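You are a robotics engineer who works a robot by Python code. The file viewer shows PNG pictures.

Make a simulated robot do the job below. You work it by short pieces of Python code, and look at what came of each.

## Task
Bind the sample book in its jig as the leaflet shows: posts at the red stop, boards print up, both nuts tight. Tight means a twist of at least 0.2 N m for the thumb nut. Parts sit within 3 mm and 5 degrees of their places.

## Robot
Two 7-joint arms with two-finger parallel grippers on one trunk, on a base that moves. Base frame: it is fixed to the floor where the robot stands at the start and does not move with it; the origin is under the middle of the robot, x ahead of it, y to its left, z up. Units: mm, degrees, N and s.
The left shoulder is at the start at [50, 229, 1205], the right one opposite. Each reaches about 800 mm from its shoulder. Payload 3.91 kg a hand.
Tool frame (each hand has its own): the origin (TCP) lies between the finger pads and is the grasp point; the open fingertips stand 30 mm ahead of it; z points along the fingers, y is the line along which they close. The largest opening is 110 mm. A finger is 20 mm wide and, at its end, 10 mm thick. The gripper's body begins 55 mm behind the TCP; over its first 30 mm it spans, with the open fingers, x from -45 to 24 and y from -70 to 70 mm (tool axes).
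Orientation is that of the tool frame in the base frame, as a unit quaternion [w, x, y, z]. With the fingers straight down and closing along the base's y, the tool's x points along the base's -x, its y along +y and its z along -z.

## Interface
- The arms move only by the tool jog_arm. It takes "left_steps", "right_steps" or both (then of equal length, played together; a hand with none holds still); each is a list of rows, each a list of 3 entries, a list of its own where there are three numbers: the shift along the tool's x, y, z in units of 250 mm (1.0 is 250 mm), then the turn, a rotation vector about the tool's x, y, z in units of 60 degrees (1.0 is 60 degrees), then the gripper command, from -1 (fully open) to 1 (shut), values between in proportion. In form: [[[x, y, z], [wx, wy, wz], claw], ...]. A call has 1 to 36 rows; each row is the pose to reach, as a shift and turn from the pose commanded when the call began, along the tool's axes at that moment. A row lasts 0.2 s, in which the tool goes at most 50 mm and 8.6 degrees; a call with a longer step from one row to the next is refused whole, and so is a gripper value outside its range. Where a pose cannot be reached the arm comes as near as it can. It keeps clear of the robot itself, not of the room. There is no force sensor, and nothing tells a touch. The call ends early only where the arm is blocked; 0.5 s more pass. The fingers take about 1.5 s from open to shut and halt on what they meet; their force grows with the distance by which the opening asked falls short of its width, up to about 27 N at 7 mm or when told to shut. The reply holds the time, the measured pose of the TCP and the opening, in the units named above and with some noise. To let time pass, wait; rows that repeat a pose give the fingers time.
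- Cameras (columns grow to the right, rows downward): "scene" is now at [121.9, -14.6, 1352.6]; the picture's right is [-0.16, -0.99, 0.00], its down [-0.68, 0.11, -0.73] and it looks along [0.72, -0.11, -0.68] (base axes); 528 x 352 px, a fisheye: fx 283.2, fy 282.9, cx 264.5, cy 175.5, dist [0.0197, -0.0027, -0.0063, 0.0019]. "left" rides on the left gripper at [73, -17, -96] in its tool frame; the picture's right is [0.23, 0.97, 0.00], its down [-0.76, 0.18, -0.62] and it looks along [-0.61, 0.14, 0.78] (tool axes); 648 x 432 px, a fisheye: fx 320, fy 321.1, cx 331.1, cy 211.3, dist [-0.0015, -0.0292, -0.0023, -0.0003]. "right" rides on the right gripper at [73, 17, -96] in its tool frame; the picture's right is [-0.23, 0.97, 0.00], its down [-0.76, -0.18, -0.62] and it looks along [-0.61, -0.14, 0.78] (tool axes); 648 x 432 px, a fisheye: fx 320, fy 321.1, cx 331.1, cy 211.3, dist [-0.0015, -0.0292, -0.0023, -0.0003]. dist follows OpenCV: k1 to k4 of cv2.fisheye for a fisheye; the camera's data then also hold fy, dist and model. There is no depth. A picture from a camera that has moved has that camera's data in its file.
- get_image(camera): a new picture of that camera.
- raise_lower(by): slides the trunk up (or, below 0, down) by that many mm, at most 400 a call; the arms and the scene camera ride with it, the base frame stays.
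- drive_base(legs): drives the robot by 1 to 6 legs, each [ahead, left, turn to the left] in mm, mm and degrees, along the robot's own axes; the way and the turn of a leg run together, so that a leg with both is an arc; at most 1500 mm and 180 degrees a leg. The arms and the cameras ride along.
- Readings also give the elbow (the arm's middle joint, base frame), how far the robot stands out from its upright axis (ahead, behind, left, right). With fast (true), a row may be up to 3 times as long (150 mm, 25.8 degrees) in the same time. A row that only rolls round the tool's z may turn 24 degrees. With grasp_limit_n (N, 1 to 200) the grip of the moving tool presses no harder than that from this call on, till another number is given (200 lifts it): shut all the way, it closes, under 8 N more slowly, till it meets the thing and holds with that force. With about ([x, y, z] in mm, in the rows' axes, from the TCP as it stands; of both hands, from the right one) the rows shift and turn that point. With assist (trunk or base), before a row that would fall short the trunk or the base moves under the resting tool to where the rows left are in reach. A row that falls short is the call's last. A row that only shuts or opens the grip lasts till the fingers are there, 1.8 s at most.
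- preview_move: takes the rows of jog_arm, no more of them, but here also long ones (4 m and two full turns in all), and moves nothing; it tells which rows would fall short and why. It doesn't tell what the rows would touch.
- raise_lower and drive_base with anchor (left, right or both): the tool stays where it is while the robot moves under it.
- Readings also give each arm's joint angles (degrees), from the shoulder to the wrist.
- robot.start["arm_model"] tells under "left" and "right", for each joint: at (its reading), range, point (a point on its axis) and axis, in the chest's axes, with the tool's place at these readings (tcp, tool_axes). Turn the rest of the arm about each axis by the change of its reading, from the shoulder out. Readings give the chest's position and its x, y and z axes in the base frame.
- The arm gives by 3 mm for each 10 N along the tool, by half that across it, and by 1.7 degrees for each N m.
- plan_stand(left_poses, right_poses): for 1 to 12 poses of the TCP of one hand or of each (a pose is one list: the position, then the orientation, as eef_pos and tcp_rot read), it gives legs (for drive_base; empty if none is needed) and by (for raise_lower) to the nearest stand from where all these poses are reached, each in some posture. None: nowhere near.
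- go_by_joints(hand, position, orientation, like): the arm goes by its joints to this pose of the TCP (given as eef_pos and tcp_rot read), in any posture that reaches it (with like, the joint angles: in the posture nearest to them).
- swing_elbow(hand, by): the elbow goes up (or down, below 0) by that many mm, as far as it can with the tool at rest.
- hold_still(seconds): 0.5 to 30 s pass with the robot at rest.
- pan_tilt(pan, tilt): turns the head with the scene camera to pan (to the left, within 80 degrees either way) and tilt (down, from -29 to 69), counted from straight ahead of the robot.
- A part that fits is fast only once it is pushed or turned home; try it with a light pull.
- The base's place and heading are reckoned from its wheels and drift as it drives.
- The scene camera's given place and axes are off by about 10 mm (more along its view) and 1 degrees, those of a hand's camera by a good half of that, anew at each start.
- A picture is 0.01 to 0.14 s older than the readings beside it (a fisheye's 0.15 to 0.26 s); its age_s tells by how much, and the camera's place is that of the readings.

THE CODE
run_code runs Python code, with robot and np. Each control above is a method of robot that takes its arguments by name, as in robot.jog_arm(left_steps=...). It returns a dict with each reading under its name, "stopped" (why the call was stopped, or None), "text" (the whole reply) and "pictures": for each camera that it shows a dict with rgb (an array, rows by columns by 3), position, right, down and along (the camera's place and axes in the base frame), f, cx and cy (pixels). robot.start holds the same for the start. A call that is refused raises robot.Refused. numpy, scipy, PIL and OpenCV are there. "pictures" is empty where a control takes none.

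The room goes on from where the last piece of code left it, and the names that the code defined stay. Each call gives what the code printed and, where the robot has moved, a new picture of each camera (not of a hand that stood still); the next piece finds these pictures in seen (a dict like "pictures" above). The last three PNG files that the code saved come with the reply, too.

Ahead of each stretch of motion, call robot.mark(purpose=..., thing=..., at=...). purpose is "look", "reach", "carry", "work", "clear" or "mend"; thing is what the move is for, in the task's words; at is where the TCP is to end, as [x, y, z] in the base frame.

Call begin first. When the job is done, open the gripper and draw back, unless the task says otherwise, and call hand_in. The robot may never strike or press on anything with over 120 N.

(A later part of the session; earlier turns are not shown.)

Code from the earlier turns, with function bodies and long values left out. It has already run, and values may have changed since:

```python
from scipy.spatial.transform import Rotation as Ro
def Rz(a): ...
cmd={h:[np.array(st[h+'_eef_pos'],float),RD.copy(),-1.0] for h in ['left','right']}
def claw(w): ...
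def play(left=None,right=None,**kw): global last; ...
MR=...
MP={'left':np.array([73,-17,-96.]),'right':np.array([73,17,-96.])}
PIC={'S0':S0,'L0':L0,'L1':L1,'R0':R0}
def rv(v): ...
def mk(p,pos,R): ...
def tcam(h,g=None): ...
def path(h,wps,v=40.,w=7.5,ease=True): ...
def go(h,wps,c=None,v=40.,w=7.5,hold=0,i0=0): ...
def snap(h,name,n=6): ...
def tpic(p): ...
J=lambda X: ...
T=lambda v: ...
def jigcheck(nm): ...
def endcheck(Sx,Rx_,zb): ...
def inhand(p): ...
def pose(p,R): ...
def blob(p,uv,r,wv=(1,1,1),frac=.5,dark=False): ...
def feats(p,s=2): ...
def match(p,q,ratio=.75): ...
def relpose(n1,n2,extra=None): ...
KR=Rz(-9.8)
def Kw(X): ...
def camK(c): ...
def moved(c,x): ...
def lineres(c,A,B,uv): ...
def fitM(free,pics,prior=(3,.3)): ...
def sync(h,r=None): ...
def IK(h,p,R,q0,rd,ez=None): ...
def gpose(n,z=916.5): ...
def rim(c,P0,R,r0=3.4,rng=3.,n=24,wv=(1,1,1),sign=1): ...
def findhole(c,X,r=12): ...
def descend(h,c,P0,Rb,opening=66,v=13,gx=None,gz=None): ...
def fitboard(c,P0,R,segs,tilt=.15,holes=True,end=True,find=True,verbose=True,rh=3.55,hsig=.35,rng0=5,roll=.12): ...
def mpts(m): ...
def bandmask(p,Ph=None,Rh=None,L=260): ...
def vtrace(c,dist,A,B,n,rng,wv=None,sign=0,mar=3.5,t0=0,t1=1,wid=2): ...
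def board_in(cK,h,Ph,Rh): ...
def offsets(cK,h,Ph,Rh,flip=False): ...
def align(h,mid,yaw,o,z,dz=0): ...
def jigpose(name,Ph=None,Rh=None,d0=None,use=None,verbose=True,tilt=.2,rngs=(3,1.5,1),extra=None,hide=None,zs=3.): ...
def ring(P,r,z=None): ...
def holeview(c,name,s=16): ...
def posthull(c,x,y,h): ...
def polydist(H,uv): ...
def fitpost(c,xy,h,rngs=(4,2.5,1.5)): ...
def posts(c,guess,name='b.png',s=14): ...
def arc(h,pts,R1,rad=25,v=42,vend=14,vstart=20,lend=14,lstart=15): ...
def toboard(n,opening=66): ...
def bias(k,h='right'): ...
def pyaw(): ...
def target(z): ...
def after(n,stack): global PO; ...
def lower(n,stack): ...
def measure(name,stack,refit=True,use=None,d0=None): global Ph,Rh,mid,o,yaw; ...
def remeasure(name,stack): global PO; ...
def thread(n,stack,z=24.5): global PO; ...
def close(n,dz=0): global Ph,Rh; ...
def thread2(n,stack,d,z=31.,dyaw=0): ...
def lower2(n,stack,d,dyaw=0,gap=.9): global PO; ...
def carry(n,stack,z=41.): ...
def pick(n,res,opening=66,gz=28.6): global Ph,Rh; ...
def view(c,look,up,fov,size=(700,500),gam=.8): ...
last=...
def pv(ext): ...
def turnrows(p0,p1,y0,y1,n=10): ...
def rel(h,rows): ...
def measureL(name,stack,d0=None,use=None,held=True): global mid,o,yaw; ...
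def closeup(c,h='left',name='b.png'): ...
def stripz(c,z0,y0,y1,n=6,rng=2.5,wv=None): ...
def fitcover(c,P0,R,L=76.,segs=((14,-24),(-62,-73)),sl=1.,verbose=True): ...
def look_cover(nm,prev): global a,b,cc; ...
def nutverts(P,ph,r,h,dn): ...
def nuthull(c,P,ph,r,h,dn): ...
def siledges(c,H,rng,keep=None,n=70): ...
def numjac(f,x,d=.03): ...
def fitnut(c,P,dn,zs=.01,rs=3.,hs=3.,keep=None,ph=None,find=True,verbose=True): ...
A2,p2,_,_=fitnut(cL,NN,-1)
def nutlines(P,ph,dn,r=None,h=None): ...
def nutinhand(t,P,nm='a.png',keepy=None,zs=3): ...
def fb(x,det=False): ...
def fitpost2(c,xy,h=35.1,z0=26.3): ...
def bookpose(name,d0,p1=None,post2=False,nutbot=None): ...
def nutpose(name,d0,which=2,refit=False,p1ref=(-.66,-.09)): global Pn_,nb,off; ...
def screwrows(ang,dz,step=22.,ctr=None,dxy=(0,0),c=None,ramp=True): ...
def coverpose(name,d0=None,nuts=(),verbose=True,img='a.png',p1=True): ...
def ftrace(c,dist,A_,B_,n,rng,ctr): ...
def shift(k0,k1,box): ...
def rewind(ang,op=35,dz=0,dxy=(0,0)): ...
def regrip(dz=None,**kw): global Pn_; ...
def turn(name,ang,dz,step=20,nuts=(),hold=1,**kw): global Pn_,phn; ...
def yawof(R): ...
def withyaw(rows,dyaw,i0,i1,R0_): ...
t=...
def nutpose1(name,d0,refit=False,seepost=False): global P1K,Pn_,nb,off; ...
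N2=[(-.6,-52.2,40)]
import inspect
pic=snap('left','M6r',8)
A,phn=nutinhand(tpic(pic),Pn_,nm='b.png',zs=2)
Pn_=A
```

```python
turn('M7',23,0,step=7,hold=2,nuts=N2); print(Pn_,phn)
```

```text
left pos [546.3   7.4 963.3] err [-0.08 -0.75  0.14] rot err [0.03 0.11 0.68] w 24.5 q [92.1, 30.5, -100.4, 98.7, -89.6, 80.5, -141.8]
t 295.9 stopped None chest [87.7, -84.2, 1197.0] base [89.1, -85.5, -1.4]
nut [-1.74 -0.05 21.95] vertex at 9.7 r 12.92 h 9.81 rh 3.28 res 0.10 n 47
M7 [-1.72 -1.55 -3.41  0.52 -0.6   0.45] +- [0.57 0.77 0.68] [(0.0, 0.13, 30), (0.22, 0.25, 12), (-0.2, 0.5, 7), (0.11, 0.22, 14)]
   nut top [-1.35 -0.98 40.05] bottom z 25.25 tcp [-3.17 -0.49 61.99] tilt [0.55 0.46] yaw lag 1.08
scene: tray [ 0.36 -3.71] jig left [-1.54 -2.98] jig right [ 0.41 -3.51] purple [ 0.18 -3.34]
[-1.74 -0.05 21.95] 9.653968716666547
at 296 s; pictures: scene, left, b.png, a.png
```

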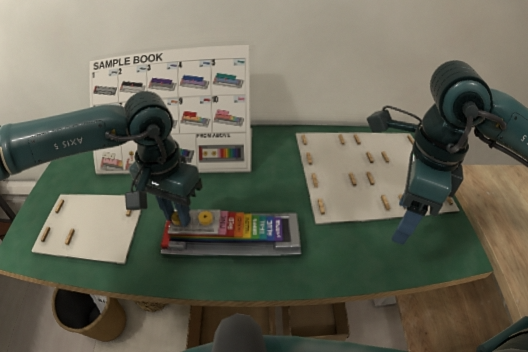

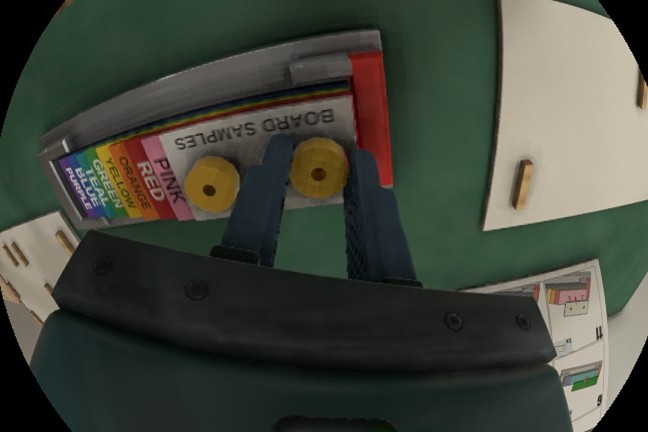

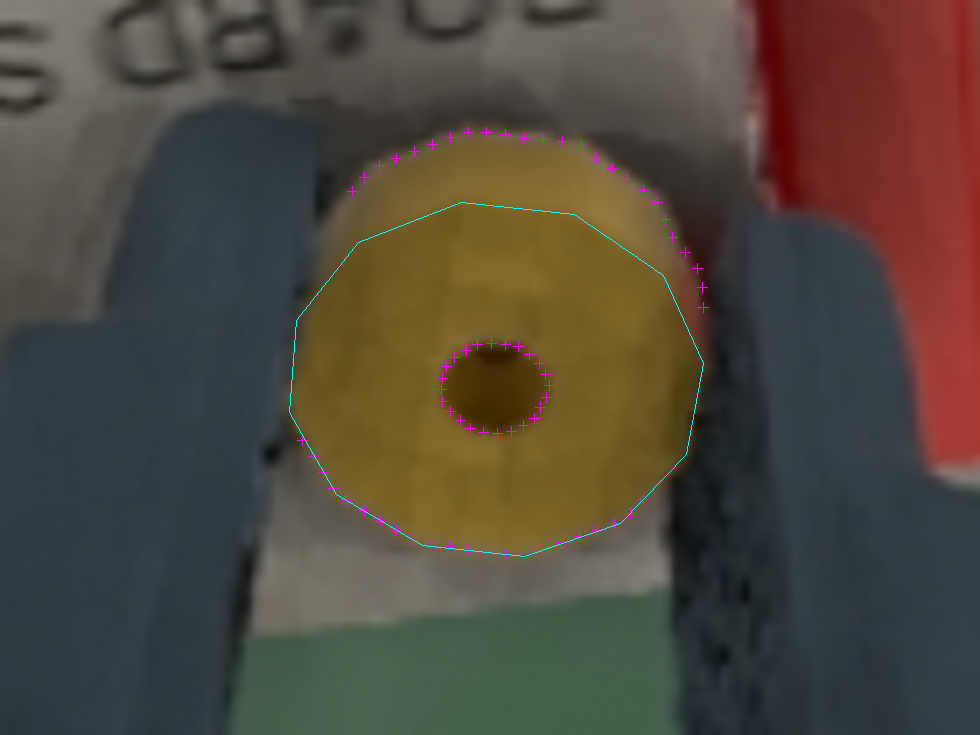

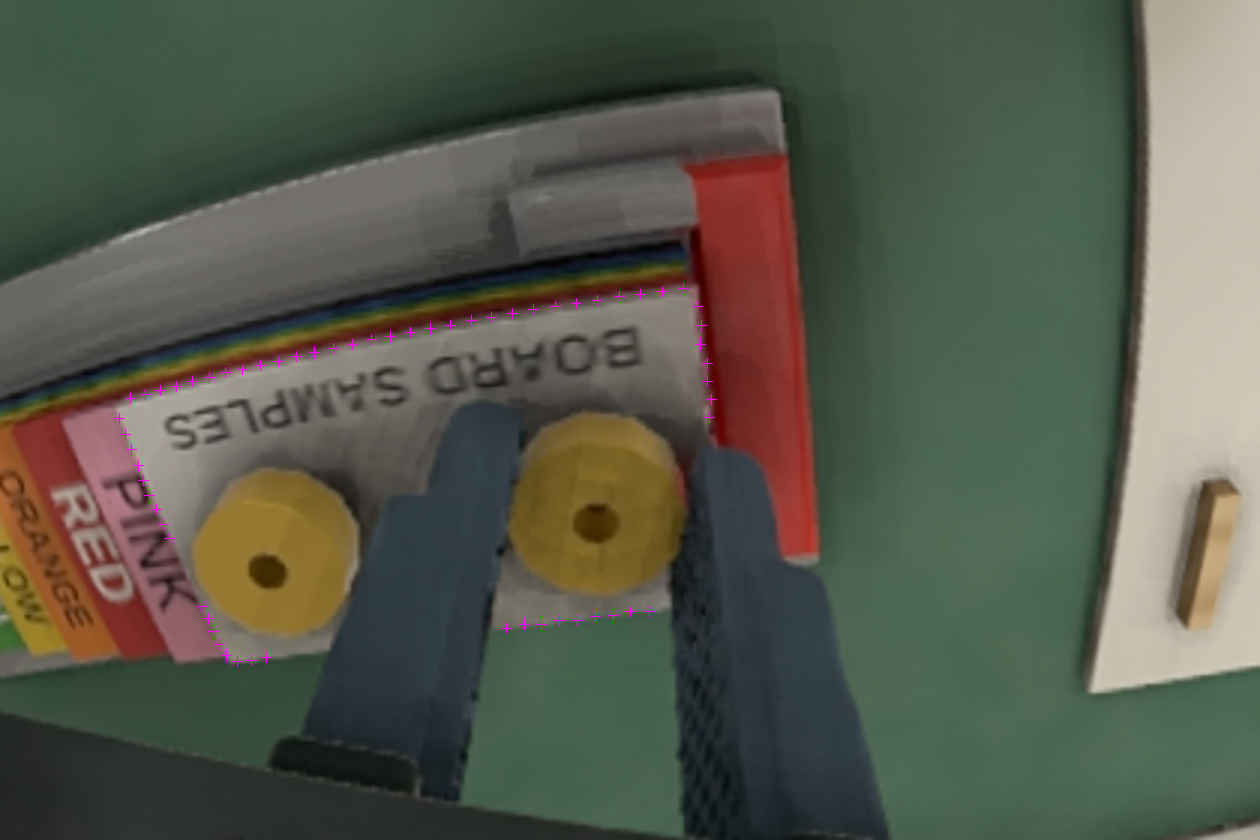

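```python
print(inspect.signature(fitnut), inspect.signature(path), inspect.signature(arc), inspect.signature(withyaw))
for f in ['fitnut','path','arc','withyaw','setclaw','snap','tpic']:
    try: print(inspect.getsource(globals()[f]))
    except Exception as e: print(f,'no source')
p,R,c0=cmd['left']
G=Pn_+R.T@KR@np.array([0,-52.,0]); print('guess',G,'yaw',yawof(R))
pic=snap('left','M7b',8); t=tpic(pic)
A2,ph2=nutinhand(t,G,nm='b.png',zs=1); print(A2,ph2, 'rel in K',KR.T@R@(A2-Pn_))
```

```text
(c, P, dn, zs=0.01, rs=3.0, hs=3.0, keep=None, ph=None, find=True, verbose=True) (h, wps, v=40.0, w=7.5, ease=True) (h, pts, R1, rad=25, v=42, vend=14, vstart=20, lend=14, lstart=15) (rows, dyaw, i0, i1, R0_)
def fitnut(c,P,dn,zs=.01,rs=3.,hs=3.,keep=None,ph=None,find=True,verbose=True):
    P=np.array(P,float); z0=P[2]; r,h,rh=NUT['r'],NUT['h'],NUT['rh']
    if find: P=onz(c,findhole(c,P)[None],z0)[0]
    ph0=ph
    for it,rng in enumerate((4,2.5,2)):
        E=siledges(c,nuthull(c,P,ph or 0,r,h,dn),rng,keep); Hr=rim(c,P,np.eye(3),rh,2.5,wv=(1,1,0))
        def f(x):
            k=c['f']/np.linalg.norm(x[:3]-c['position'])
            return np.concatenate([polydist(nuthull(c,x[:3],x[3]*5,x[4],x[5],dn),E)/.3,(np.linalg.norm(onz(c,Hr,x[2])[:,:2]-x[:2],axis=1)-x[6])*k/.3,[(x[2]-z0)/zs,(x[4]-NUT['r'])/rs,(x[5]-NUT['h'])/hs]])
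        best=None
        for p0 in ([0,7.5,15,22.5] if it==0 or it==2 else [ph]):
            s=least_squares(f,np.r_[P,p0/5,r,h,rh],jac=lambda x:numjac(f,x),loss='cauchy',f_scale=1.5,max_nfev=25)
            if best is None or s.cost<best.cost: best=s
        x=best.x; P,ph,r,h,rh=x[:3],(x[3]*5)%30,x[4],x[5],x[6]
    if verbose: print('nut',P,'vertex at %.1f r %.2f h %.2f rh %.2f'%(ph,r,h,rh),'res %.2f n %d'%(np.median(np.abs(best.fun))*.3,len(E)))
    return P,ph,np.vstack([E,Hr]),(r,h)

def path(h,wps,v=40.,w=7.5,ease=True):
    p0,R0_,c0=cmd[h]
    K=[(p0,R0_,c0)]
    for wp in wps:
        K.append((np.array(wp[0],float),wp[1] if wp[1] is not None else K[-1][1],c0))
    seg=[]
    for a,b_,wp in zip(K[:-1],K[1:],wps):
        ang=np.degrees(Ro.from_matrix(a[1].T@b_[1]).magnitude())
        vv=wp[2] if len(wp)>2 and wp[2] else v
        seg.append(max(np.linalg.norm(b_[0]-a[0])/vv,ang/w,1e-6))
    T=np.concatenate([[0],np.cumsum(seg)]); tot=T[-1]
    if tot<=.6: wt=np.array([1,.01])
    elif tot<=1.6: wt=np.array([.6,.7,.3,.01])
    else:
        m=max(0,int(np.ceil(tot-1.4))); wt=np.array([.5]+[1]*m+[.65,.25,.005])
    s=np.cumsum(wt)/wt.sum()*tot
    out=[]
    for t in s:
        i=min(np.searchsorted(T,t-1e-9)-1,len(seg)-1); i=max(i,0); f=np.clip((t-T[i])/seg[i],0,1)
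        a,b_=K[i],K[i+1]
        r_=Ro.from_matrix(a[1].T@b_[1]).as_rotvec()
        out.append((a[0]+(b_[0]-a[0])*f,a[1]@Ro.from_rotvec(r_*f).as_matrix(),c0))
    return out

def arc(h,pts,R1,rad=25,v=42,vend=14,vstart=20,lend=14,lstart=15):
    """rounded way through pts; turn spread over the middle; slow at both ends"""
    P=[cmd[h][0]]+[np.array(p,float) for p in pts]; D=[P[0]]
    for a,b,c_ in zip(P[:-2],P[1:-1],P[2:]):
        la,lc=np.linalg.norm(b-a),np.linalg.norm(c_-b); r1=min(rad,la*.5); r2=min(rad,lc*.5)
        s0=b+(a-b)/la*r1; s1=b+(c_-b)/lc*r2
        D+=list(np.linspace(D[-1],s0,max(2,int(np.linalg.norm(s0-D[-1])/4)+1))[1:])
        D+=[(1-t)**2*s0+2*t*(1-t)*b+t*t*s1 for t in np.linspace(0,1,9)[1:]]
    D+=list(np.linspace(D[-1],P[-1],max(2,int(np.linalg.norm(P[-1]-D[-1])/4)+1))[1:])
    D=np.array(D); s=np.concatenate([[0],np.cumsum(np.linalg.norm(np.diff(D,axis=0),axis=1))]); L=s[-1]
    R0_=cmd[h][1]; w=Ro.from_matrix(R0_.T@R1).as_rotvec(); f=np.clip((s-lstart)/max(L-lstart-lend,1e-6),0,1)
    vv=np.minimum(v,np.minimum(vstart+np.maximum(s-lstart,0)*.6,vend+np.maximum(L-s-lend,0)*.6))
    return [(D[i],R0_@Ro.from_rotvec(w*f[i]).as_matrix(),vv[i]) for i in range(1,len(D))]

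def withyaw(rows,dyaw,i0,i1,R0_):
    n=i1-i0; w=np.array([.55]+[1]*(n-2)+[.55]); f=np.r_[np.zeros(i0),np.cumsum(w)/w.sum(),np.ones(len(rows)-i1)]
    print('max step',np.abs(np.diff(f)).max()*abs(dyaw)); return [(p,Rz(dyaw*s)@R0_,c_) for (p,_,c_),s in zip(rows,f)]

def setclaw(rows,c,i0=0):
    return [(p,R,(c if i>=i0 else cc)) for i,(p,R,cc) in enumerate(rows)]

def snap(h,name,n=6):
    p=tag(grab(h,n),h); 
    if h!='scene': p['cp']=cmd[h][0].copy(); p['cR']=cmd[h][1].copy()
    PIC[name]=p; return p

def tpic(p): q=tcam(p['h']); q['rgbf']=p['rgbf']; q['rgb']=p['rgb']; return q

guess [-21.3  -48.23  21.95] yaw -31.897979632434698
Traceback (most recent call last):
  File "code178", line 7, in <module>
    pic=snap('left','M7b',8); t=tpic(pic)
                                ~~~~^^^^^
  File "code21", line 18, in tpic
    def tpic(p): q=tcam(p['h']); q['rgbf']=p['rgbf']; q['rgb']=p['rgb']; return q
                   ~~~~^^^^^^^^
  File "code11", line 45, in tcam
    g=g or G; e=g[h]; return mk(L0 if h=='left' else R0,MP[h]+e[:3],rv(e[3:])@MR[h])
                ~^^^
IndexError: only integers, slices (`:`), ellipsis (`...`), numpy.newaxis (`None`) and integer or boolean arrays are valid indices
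at 296 s; pictures: none, as the robot has not moved
```

```python
Gguess=G.copy()
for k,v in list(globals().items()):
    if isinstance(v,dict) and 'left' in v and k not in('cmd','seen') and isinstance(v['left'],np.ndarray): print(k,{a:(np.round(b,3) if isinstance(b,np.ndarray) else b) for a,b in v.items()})
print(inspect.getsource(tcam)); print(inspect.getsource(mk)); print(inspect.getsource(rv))
for k,v in list(globals().items()):
    if isinstance(v,dict) and 'position' in v and 'along' in v and np.linalg.norm(np.array(v['position']))<200: print(k,np.round(v['position'],4),np.round(v['along'],5))
import linecache
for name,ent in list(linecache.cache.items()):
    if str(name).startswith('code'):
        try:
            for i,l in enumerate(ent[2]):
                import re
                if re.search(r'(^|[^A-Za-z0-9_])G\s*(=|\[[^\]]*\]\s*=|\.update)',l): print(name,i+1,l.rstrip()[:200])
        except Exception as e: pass
```

```text
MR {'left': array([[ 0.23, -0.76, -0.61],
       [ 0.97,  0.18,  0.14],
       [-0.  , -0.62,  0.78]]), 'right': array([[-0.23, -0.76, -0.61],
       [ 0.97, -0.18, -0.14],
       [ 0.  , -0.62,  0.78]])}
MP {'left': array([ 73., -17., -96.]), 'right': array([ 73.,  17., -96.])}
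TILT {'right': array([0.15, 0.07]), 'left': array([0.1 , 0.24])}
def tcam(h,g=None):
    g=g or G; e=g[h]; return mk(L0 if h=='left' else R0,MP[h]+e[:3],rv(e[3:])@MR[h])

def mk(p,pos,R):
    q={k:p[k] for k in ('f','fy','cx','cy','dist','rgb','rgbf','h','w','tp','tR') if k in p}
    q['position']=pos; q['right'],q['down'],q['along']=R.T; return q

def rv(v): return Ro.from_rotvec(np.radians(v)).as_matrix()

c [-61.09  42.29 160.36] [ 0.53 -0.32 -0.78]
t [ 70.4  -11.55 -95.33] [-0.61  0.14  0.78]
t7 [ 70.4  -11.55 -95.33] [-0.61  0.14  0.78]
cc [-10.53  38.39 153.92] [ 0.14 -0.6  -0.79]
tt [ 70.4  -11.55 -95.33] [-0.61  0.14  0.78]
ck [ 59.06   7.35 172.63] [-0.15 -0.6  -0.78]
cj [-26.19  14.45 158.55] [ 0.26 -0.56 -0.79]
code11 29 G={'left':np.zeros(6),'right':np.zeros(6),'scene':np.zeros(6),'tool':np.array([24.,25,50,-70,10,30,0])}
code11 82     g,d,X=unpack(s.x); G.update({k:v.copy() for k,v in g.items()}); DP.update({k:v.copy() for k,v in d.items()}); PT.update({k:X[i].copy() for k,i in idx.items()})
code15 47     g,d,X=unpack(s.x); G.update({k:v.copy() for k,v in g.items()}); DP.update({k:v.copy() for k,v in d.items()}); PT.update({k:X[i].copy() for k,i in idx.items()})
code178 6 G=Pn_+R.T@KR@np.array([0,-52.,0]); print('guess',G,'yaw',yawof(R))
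at 296 s; pictures: none, as the robot has not moved
```

```python
Rt=np.array([t['right'],t['down'],t['along']]).T
eL=np.r_[t['position']-MP['left'],np.degrees(Ro.from_matrix(Rt@np.linalg.inv(MR['left'])).as_rotvec())]
G={'left':eL,'right':np.zeros(6),'scene':np.zeros(6),'tool':np.array([24.,25,50,-70,10,30,0])}
print(eL)
t_=tpic(PIC['M7b']); print(np.abs(np.array([t_['right'],t_['down'],t_['along']]).T-Rt).max())
print(nutinhand(t_,Pn_,nm='a.png',keepy=11,zs=1))
A2,ph2=nutinhand(t_,Gguess,nm='b.png',zs=1); p,R,c0=cmd['left']; print(A2,ph2,'rel in K',KR.T@R@(A2-Pn_),'yaw',yawof(R))
for nm_,yaw_ in (('M6',23),('M6r',59)):
    tq=tpic(PIC[nm_]); Rq=PIC[nm_]['cR']; gq=np.array([-1.5,0,21.8])+Rq.T@KR@np.array([0,-52.,0])
    Aq,pq,_,_=fitnut(tq,gq,1,zs=1,rs=.01,hs=.3); print(nm_,Aq,pq,'phase at the present yaw',(pq-(yawof(Rq)-yawof(R)))%30)
```

```text
[-2.6   5.45  0.67 -0.29  0.08  0.25]
1.1102230246251565e-16
nut [-1.75 -0.04 21.97] vertex at 9.3 r 12.92 h 9.81 rh 3.28 res 0.09 n 47
(array([-1.75, -0.04, 21.97]), np.float64(9.346711348640778))
nut [-21.1  -48.79  22.51] vertex at 13.2 r 12.92 h 9.82 rh 3.27 res 0.12 n 69
[-21.1  -48.79  22.51] 13.224281040296066 rel in K [ -0.4  -52.44  -0.56] yaw -31.897979632434698
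nut [ -0.42 -52.24  21.78] vertex at 4.0 r 12.92 h 9.81 rh 3.30 res 0.09 n 70
M6 [ -0.42 -52.24  21.78] 4.045814203653401 phase at the present yaw 11.045584203653398
nut [ 29.13 -40.91  20.86] vertex at 9.1 r 12.92 h 9.59 rh 3.29 res 0.10 n 67
M6r [ 29.13 -40.91  20.86] 9.083925261439964 phase at the present yaw 10.083335261439963
at 296 s; pictures: a.png, b.png
```

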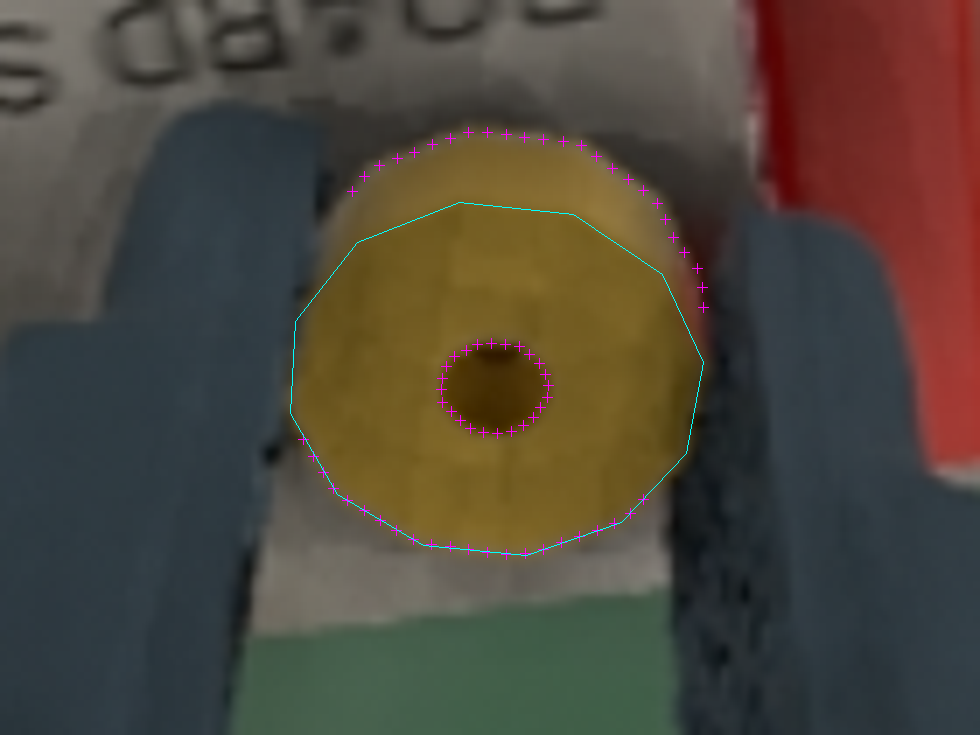

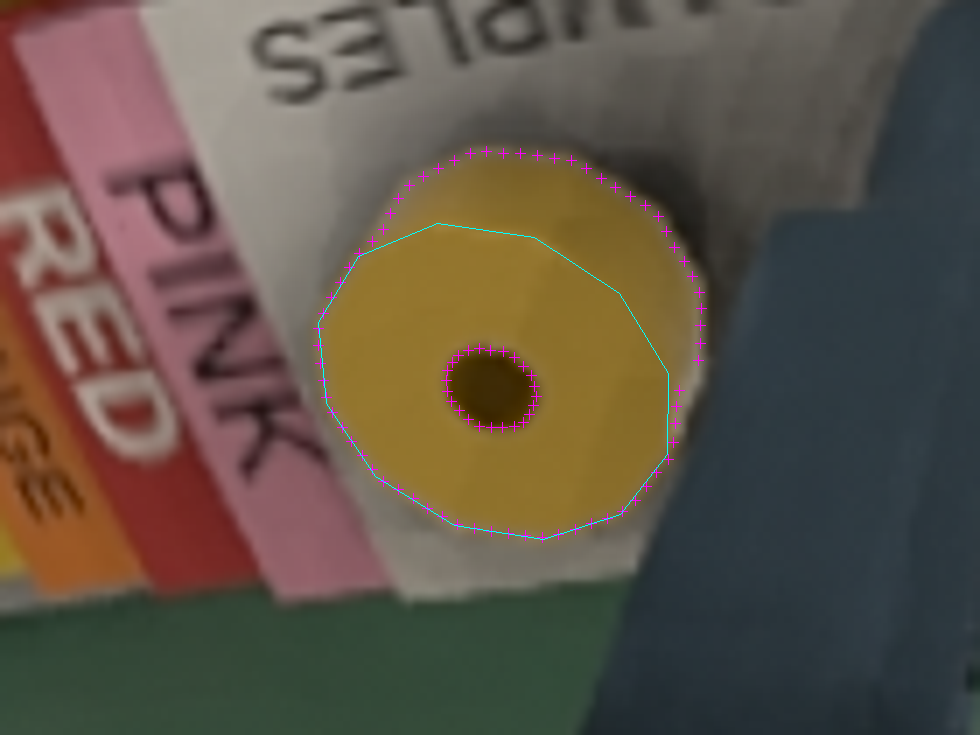

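```python
p,R,c0=cmd['left']; R2=Rz(34.5)@R
q=p+R@np.array([Pn_[0],Pn_[1],0])+KR@np.array([-.3,-52.3,0])-R2@np.array([-.6,0,0])+[0,0,.2]
robot.mark(purpose='reach',thing='thumb nut on the right post',at=[float(x) for x in q])
cl=claw(36)
up=np.array([0,0,1.]); d=q-p
pts=[(p,0),(p+up*8,0),(p+up*19+d*.03,.1),(p+up*23+d*.25,.33),(p+up*24+d*.6,.56),(p+up*23+d*.9,.79),(q+up*19,1),(q+up*10,1),(q+up*3,1),(q,1),(q,1)]
rows=[(pp,Rz(34.5*s)@R,cl) for pp,s in pts]
rr=robot.preview_move(left_steps=rel('left',rows)); print(rr['text'][:200])
play(left=rows)
Pn_=np.array([-.6,0,22.]); pic=snap('left','C0',8); A,phn=nutinhand(tpic(pic),Pn_,nm='b.png',zs=2); Pn_=A; print(A,phn)
N1=[(-1.3,0,40)]
coverpose('C0',nuts=N1)
```

```text
every row is in reach
left pos [536.  -43.  962.8] err [-2.04  1.33 -0.56] rot err [0.22 0.23 0.03] w 35.7 q [93.3, 21.9, -101.3, 95.8, -87.8, 80.0, -102.5]
t 298.6 stopped None chest [87.8, -83.6, 1193.0] base [89.1, -85.5, -1.4]
nut [-2.39  0.43 21.43] vertex at 15.8 r 12.92 h 9.62 rh 3.25 res 0.10 n 70
[-2.39  0.43 21.43] 15.775839930257527
C0 [ 0.5  -2.16 -2.06  0.08 -0.01  0.15] +- [0.53 0.76 0.64] [(0.01, 0.16, 30), (0.01, 0.2, 14), (0.02, 0.05, 6), (0.11, 0.12, 7)]
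   nut top [ -1.51 -52.6   40.85] bottom z 26.05 tcp [ -3.68 -53.63  62.28] tilt [-0.18  0.23] yaw lag 0.20
at 299 s; pictures: scene, left, b.png, a.png
```

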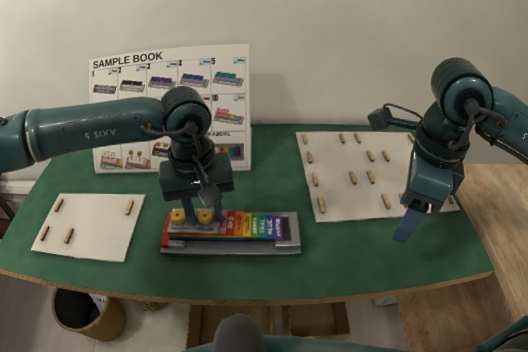

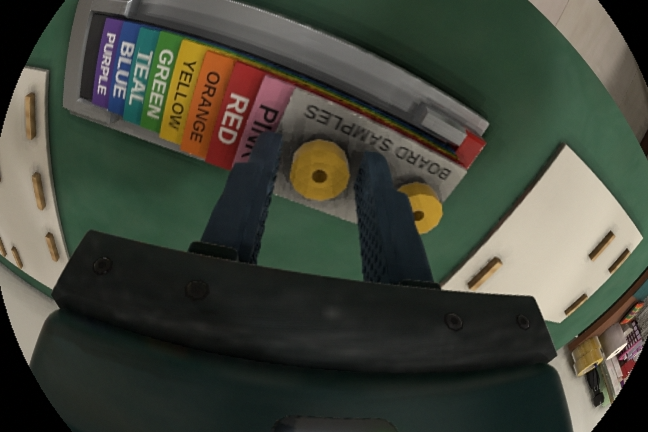

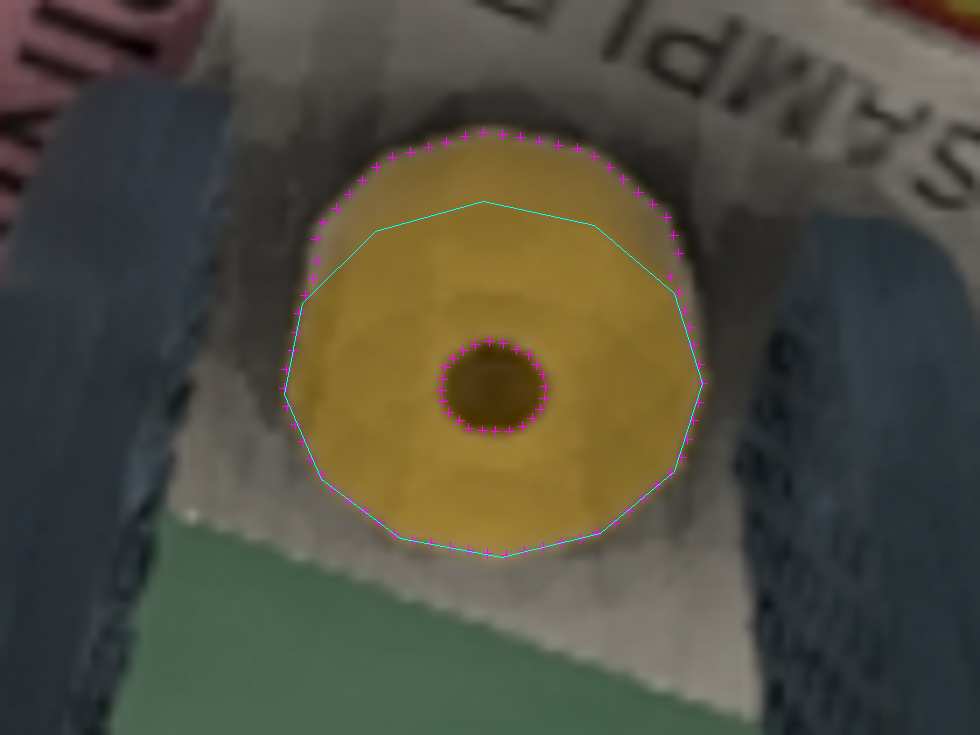

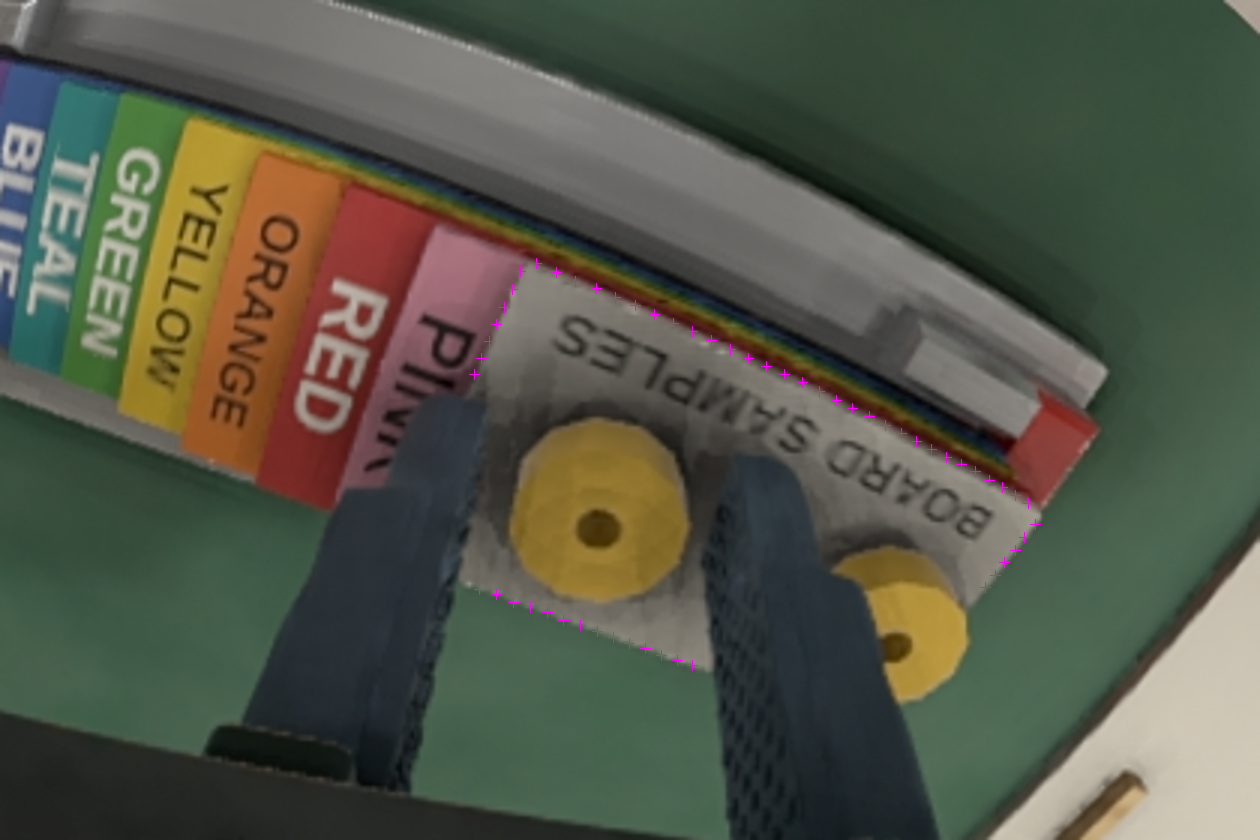

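```python
robot.mark(purpose='work',thing='thumb nut on the right post',at=[float(x) for x in cmd['left'][0]])
regrip(dz=0.3,grasp_limit_n=200)
rows=screwrows(9,0,step=5); play(left=rows+[rows[-1]]*2)
pic=snap('left','C1',8); A,phn=nutinhand(tpic(pic),Pn_,nm='b.png',keepy=11,zs=1); Pn_=A; coverpose('C1',nuts=N1); print(Pn_,phn)
```

```text
left pos [538.3 -43.1 963.5] err [-1.15  0.82 -0.16] rot err [0.34 0.24 0.03] w 24.4 q [93.3, 21.8, -101.3, 95.3, -87.6, 80.1, -102.8]
t 299.5 stopped None chest [87.7, -83.4, 1193.0] base [89.1, -85.5, -1.4]
left pos [539.7 -45.8 963.2] err [ 0.24 -1.97 -0.46] rot err [0.25 0.33 0.67] w 24.4 q [93.2, 21.7, -101.0, 95.1, -87.8, 80.4, -111.4]
t 300.8 stopped None chest [87.8, -83.3, 1193.0] base [89.1, -85.5, -1.4]
nut [-1.54  0.05 22.81] vertex at 13.9 r 12.92 h 10.20 rh 3.29 res 0.13 n 47
C1 [-4.44  0.78 -4.17  0.07 -1.22  0.21] +- [0.65 0.73 0.69] [(0.01, 0.17, 30), (0.02, 0.14, 9), (-0.05, 0.28, 6), (-0.01, 0.2, 6)]
   nut top [ -0.6  -52.41  39.25] bottom z 24.45 tcp [ -2.49 -52.74  62.03] tilt [0.9  0.42] yaw lag 0.85
[-1.54  0.05 22.81] 13.865485888220373
at 301 s; pictures: scene, left, b.png, a.png
```

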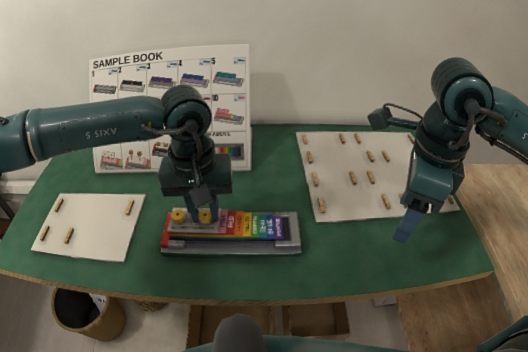

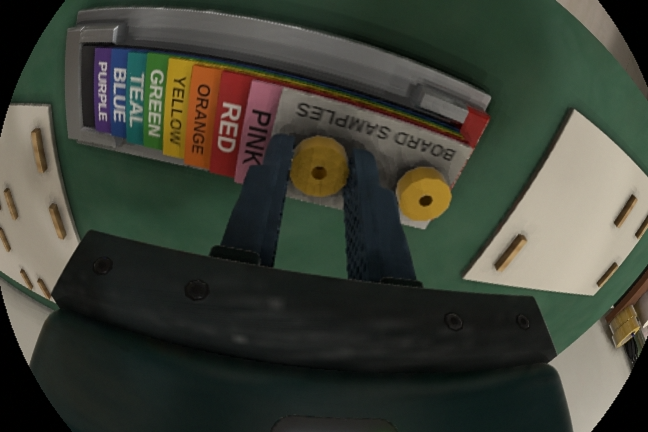

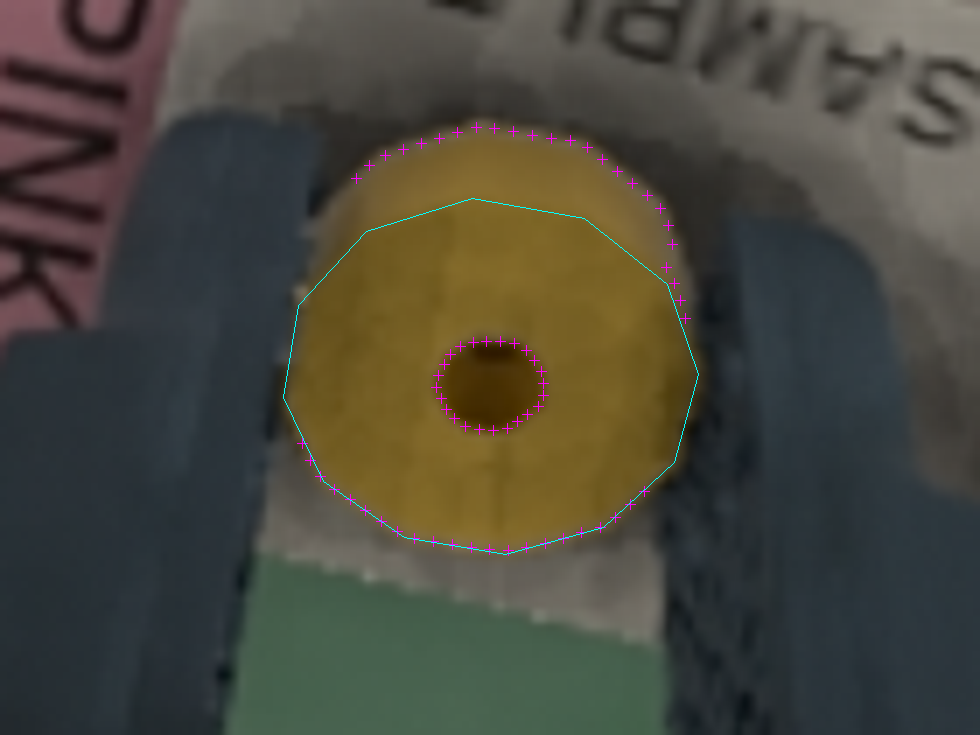

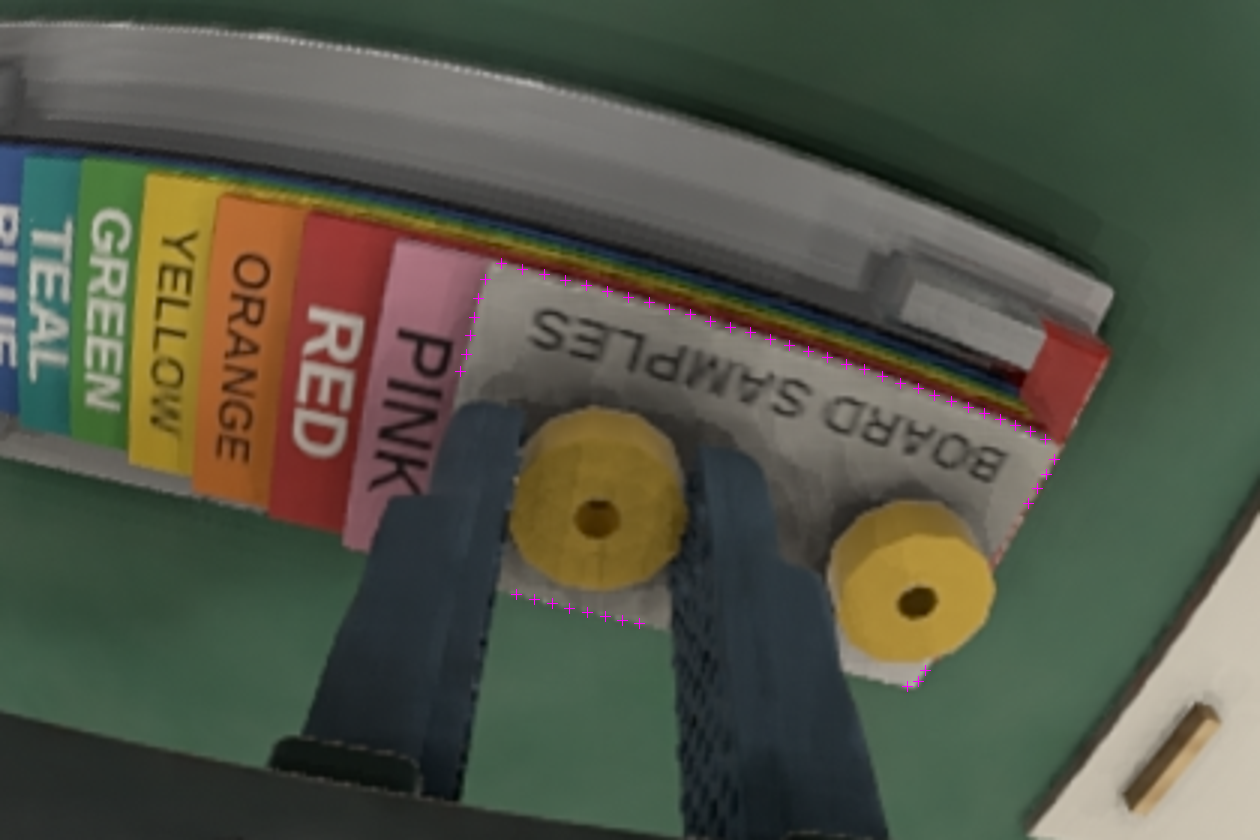

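```python
p,R,c0=cmd['left']; end=np.array([465.,150,1050])
robot.mark(purpose='clear',thing='bound sample book',at=[float(x) for x in end])
cl=claw(40)
rows=[(p,R,cl)]+go('left',arc('left',[p+[0,0,70],end],R,rad=35,v=45,vend=22,vstart=14,lend=10,lstart=14),c=cl)
rr=robot.preview_move(left_steps=rel('left',rows)); print(len(rows),rr['text'][:200])
for r_ in rows[:6]: print(r_[0])
play(left=rows)
ps=snap('scene','S_end',10); pl=snap('left','L_end',8)
from PIL import Image
im=np.clip(ps['rgbf'] if ps['rgbf'].max()>2 else ps['rgbf']*255,0,255).astype(np.uint8)
Image.fromarray(im[195:270,150:315]).resize((165*8,75*8),Image.BICUBIC).save('a.png')
Image.fromarray(im[35:180,80:260]).resize((180*7,145*7),Image.BICUBIC).save('b.png')
```

```text
12 every row is in reach
[539.46 -43.83 963.66]
[539.46 -43.83 970.24]
[539.46 -43.83 984.89]
[ 539.    -42.64 1010.1 ]
[ 529.12  -16.92 1035.52]
[ 514.03   22.36 1039.24]
left pos [ 465.5  149.7 1051.9] err [ 0.5 -0.3  1.9] rot err [ 0.   -0.   -0.03] w 40.3 q [102.2, 62.5, -95.2, 123.6, -82.3, 91.6, -124.0]
t 303.6 stopped None chest [86.7, -83.3, 1198.7] base [89.1, -85.5, -1.4]
at 304 s; pictures: scene, left, a.png, b.png
```

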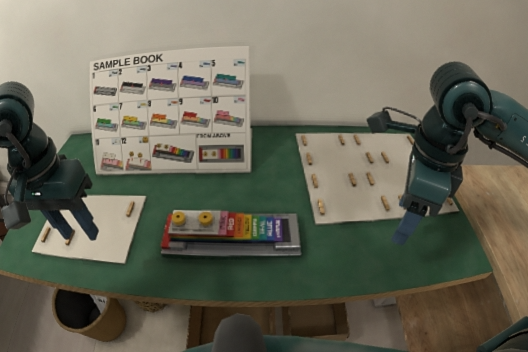

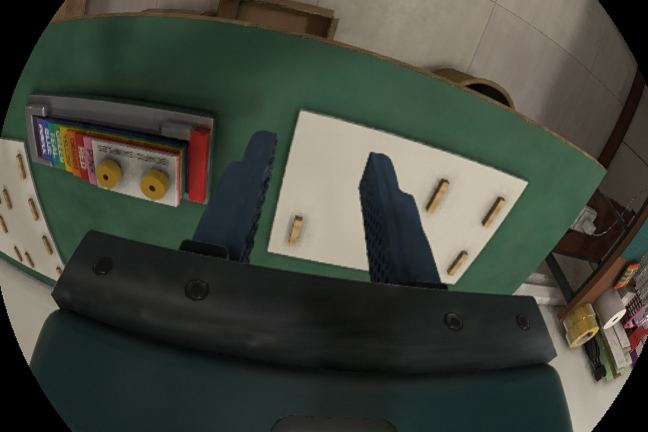

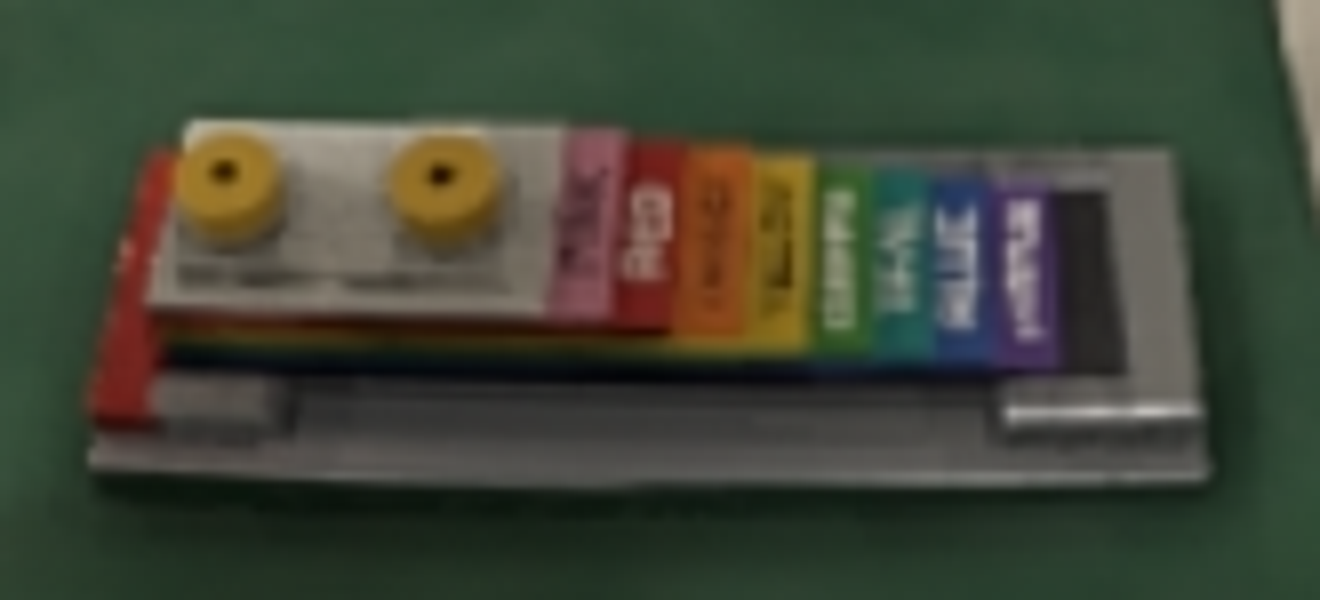

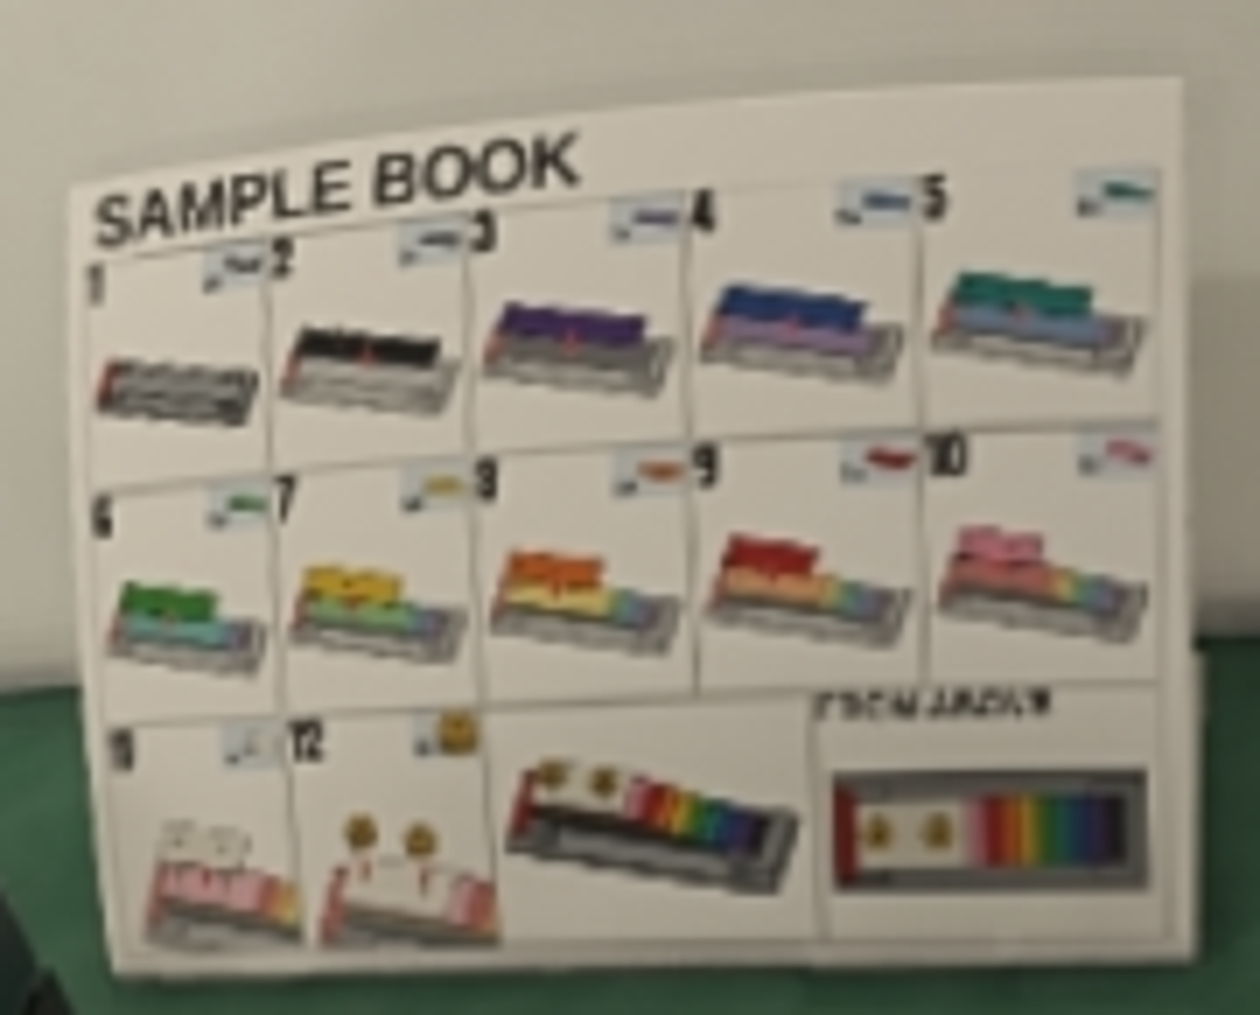

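```python
im=np.clip(pl['rgbf'] if pl['rgbf'].max()>2 else pl['rgbf']*255,0,255)
im=(255*(im/255)**.75).astype(np.uint8)
Image.fromarray(im[85:220,15:225]).resize((210*6,135*6),Image.BICUBIC).save('a.png')
for nm_,box in dict(tray=(305,215,345,232),jigL=(160,246,190,262),jigR=(290,214,304,260),purple=(268,218,286,244),green=(246,216,266,242)).items():
    print(nm_,shift('S18','S_end',box)[:2])
for nm_ in ('S18','S_end'):
    q_=PIC[nm_]; a=np.clip(q_['rgbf'] if q_['rgbf'].max()>2 else q_['rgbf']*255,0,255).astype(np.uint8)
    globals()['im_'+nm_]=np.array(Image.fromarray(a[195:270,150:315]).resize((165*7,75*7),Image.BICUBIC))
Image.fromarray(np.vstack([im_S18,im_S_end])).save('b.png')
```

```text
tray [ 0.32 -2.98]
jigL [-1.38 -2.96]
jigR [ 0.37 -2.67]
purple [ 0.13 -3.11]
green [-0.05 -3.56]
at 304 s; pictures: a.png, b.png
```

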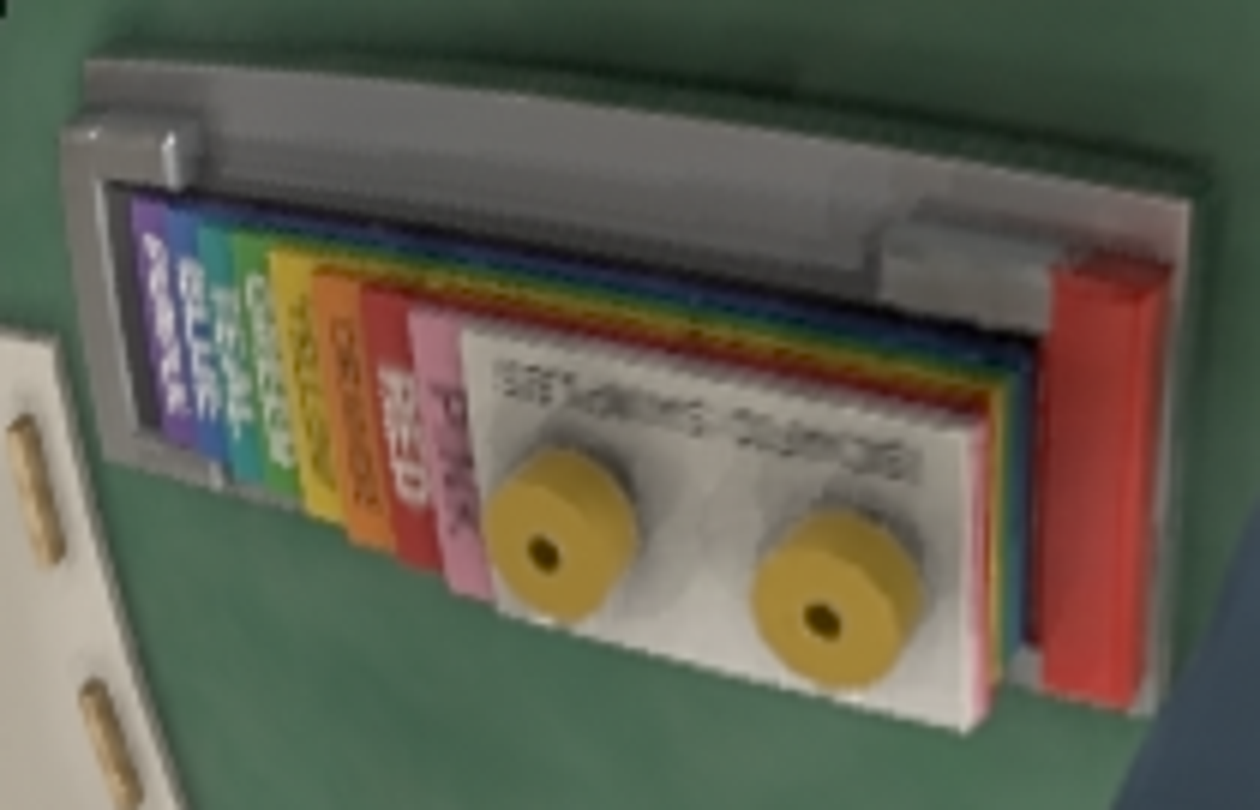

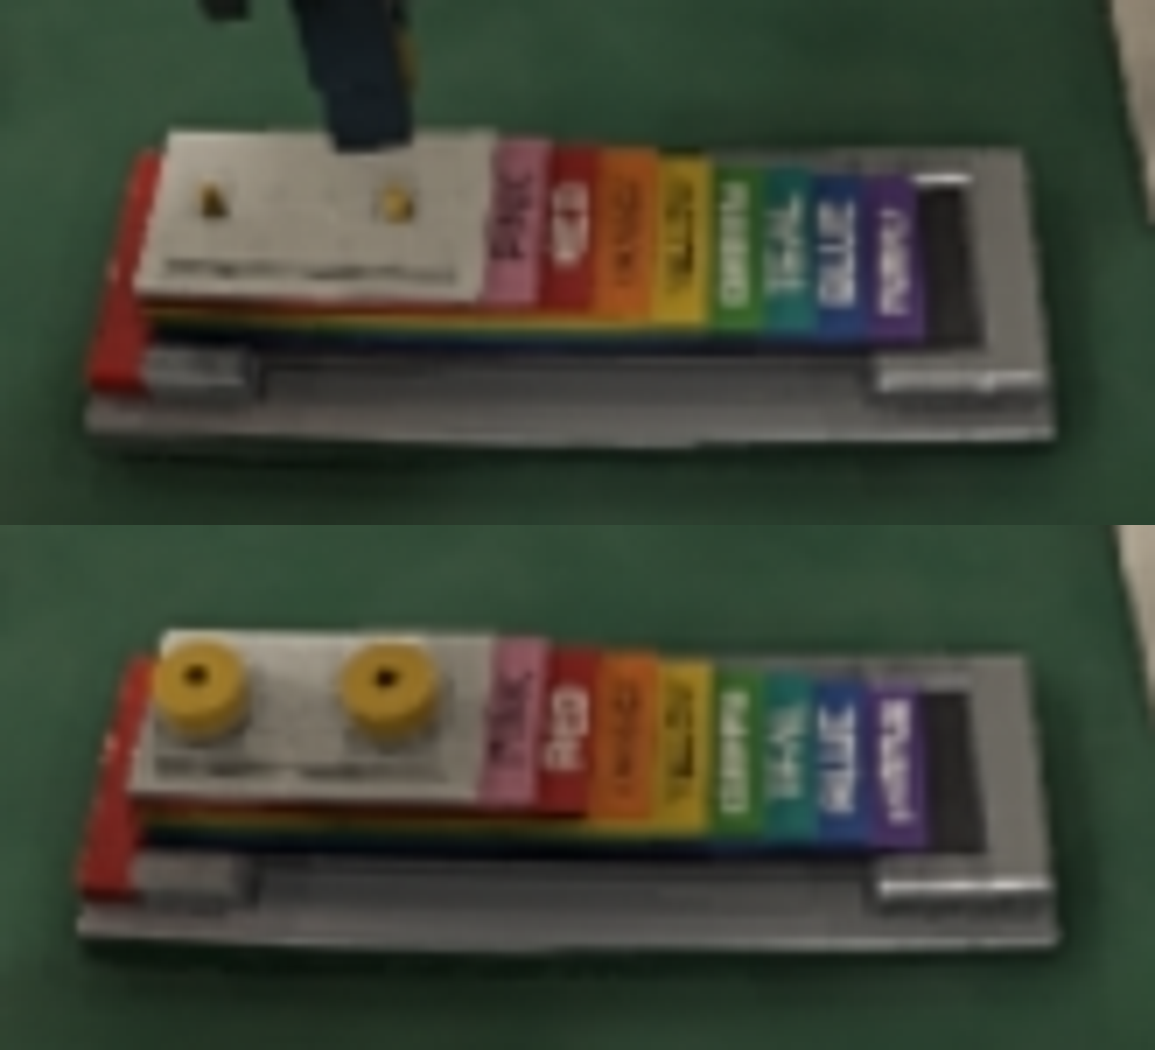

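Request:
hand_in()

```text
Handed in.
```

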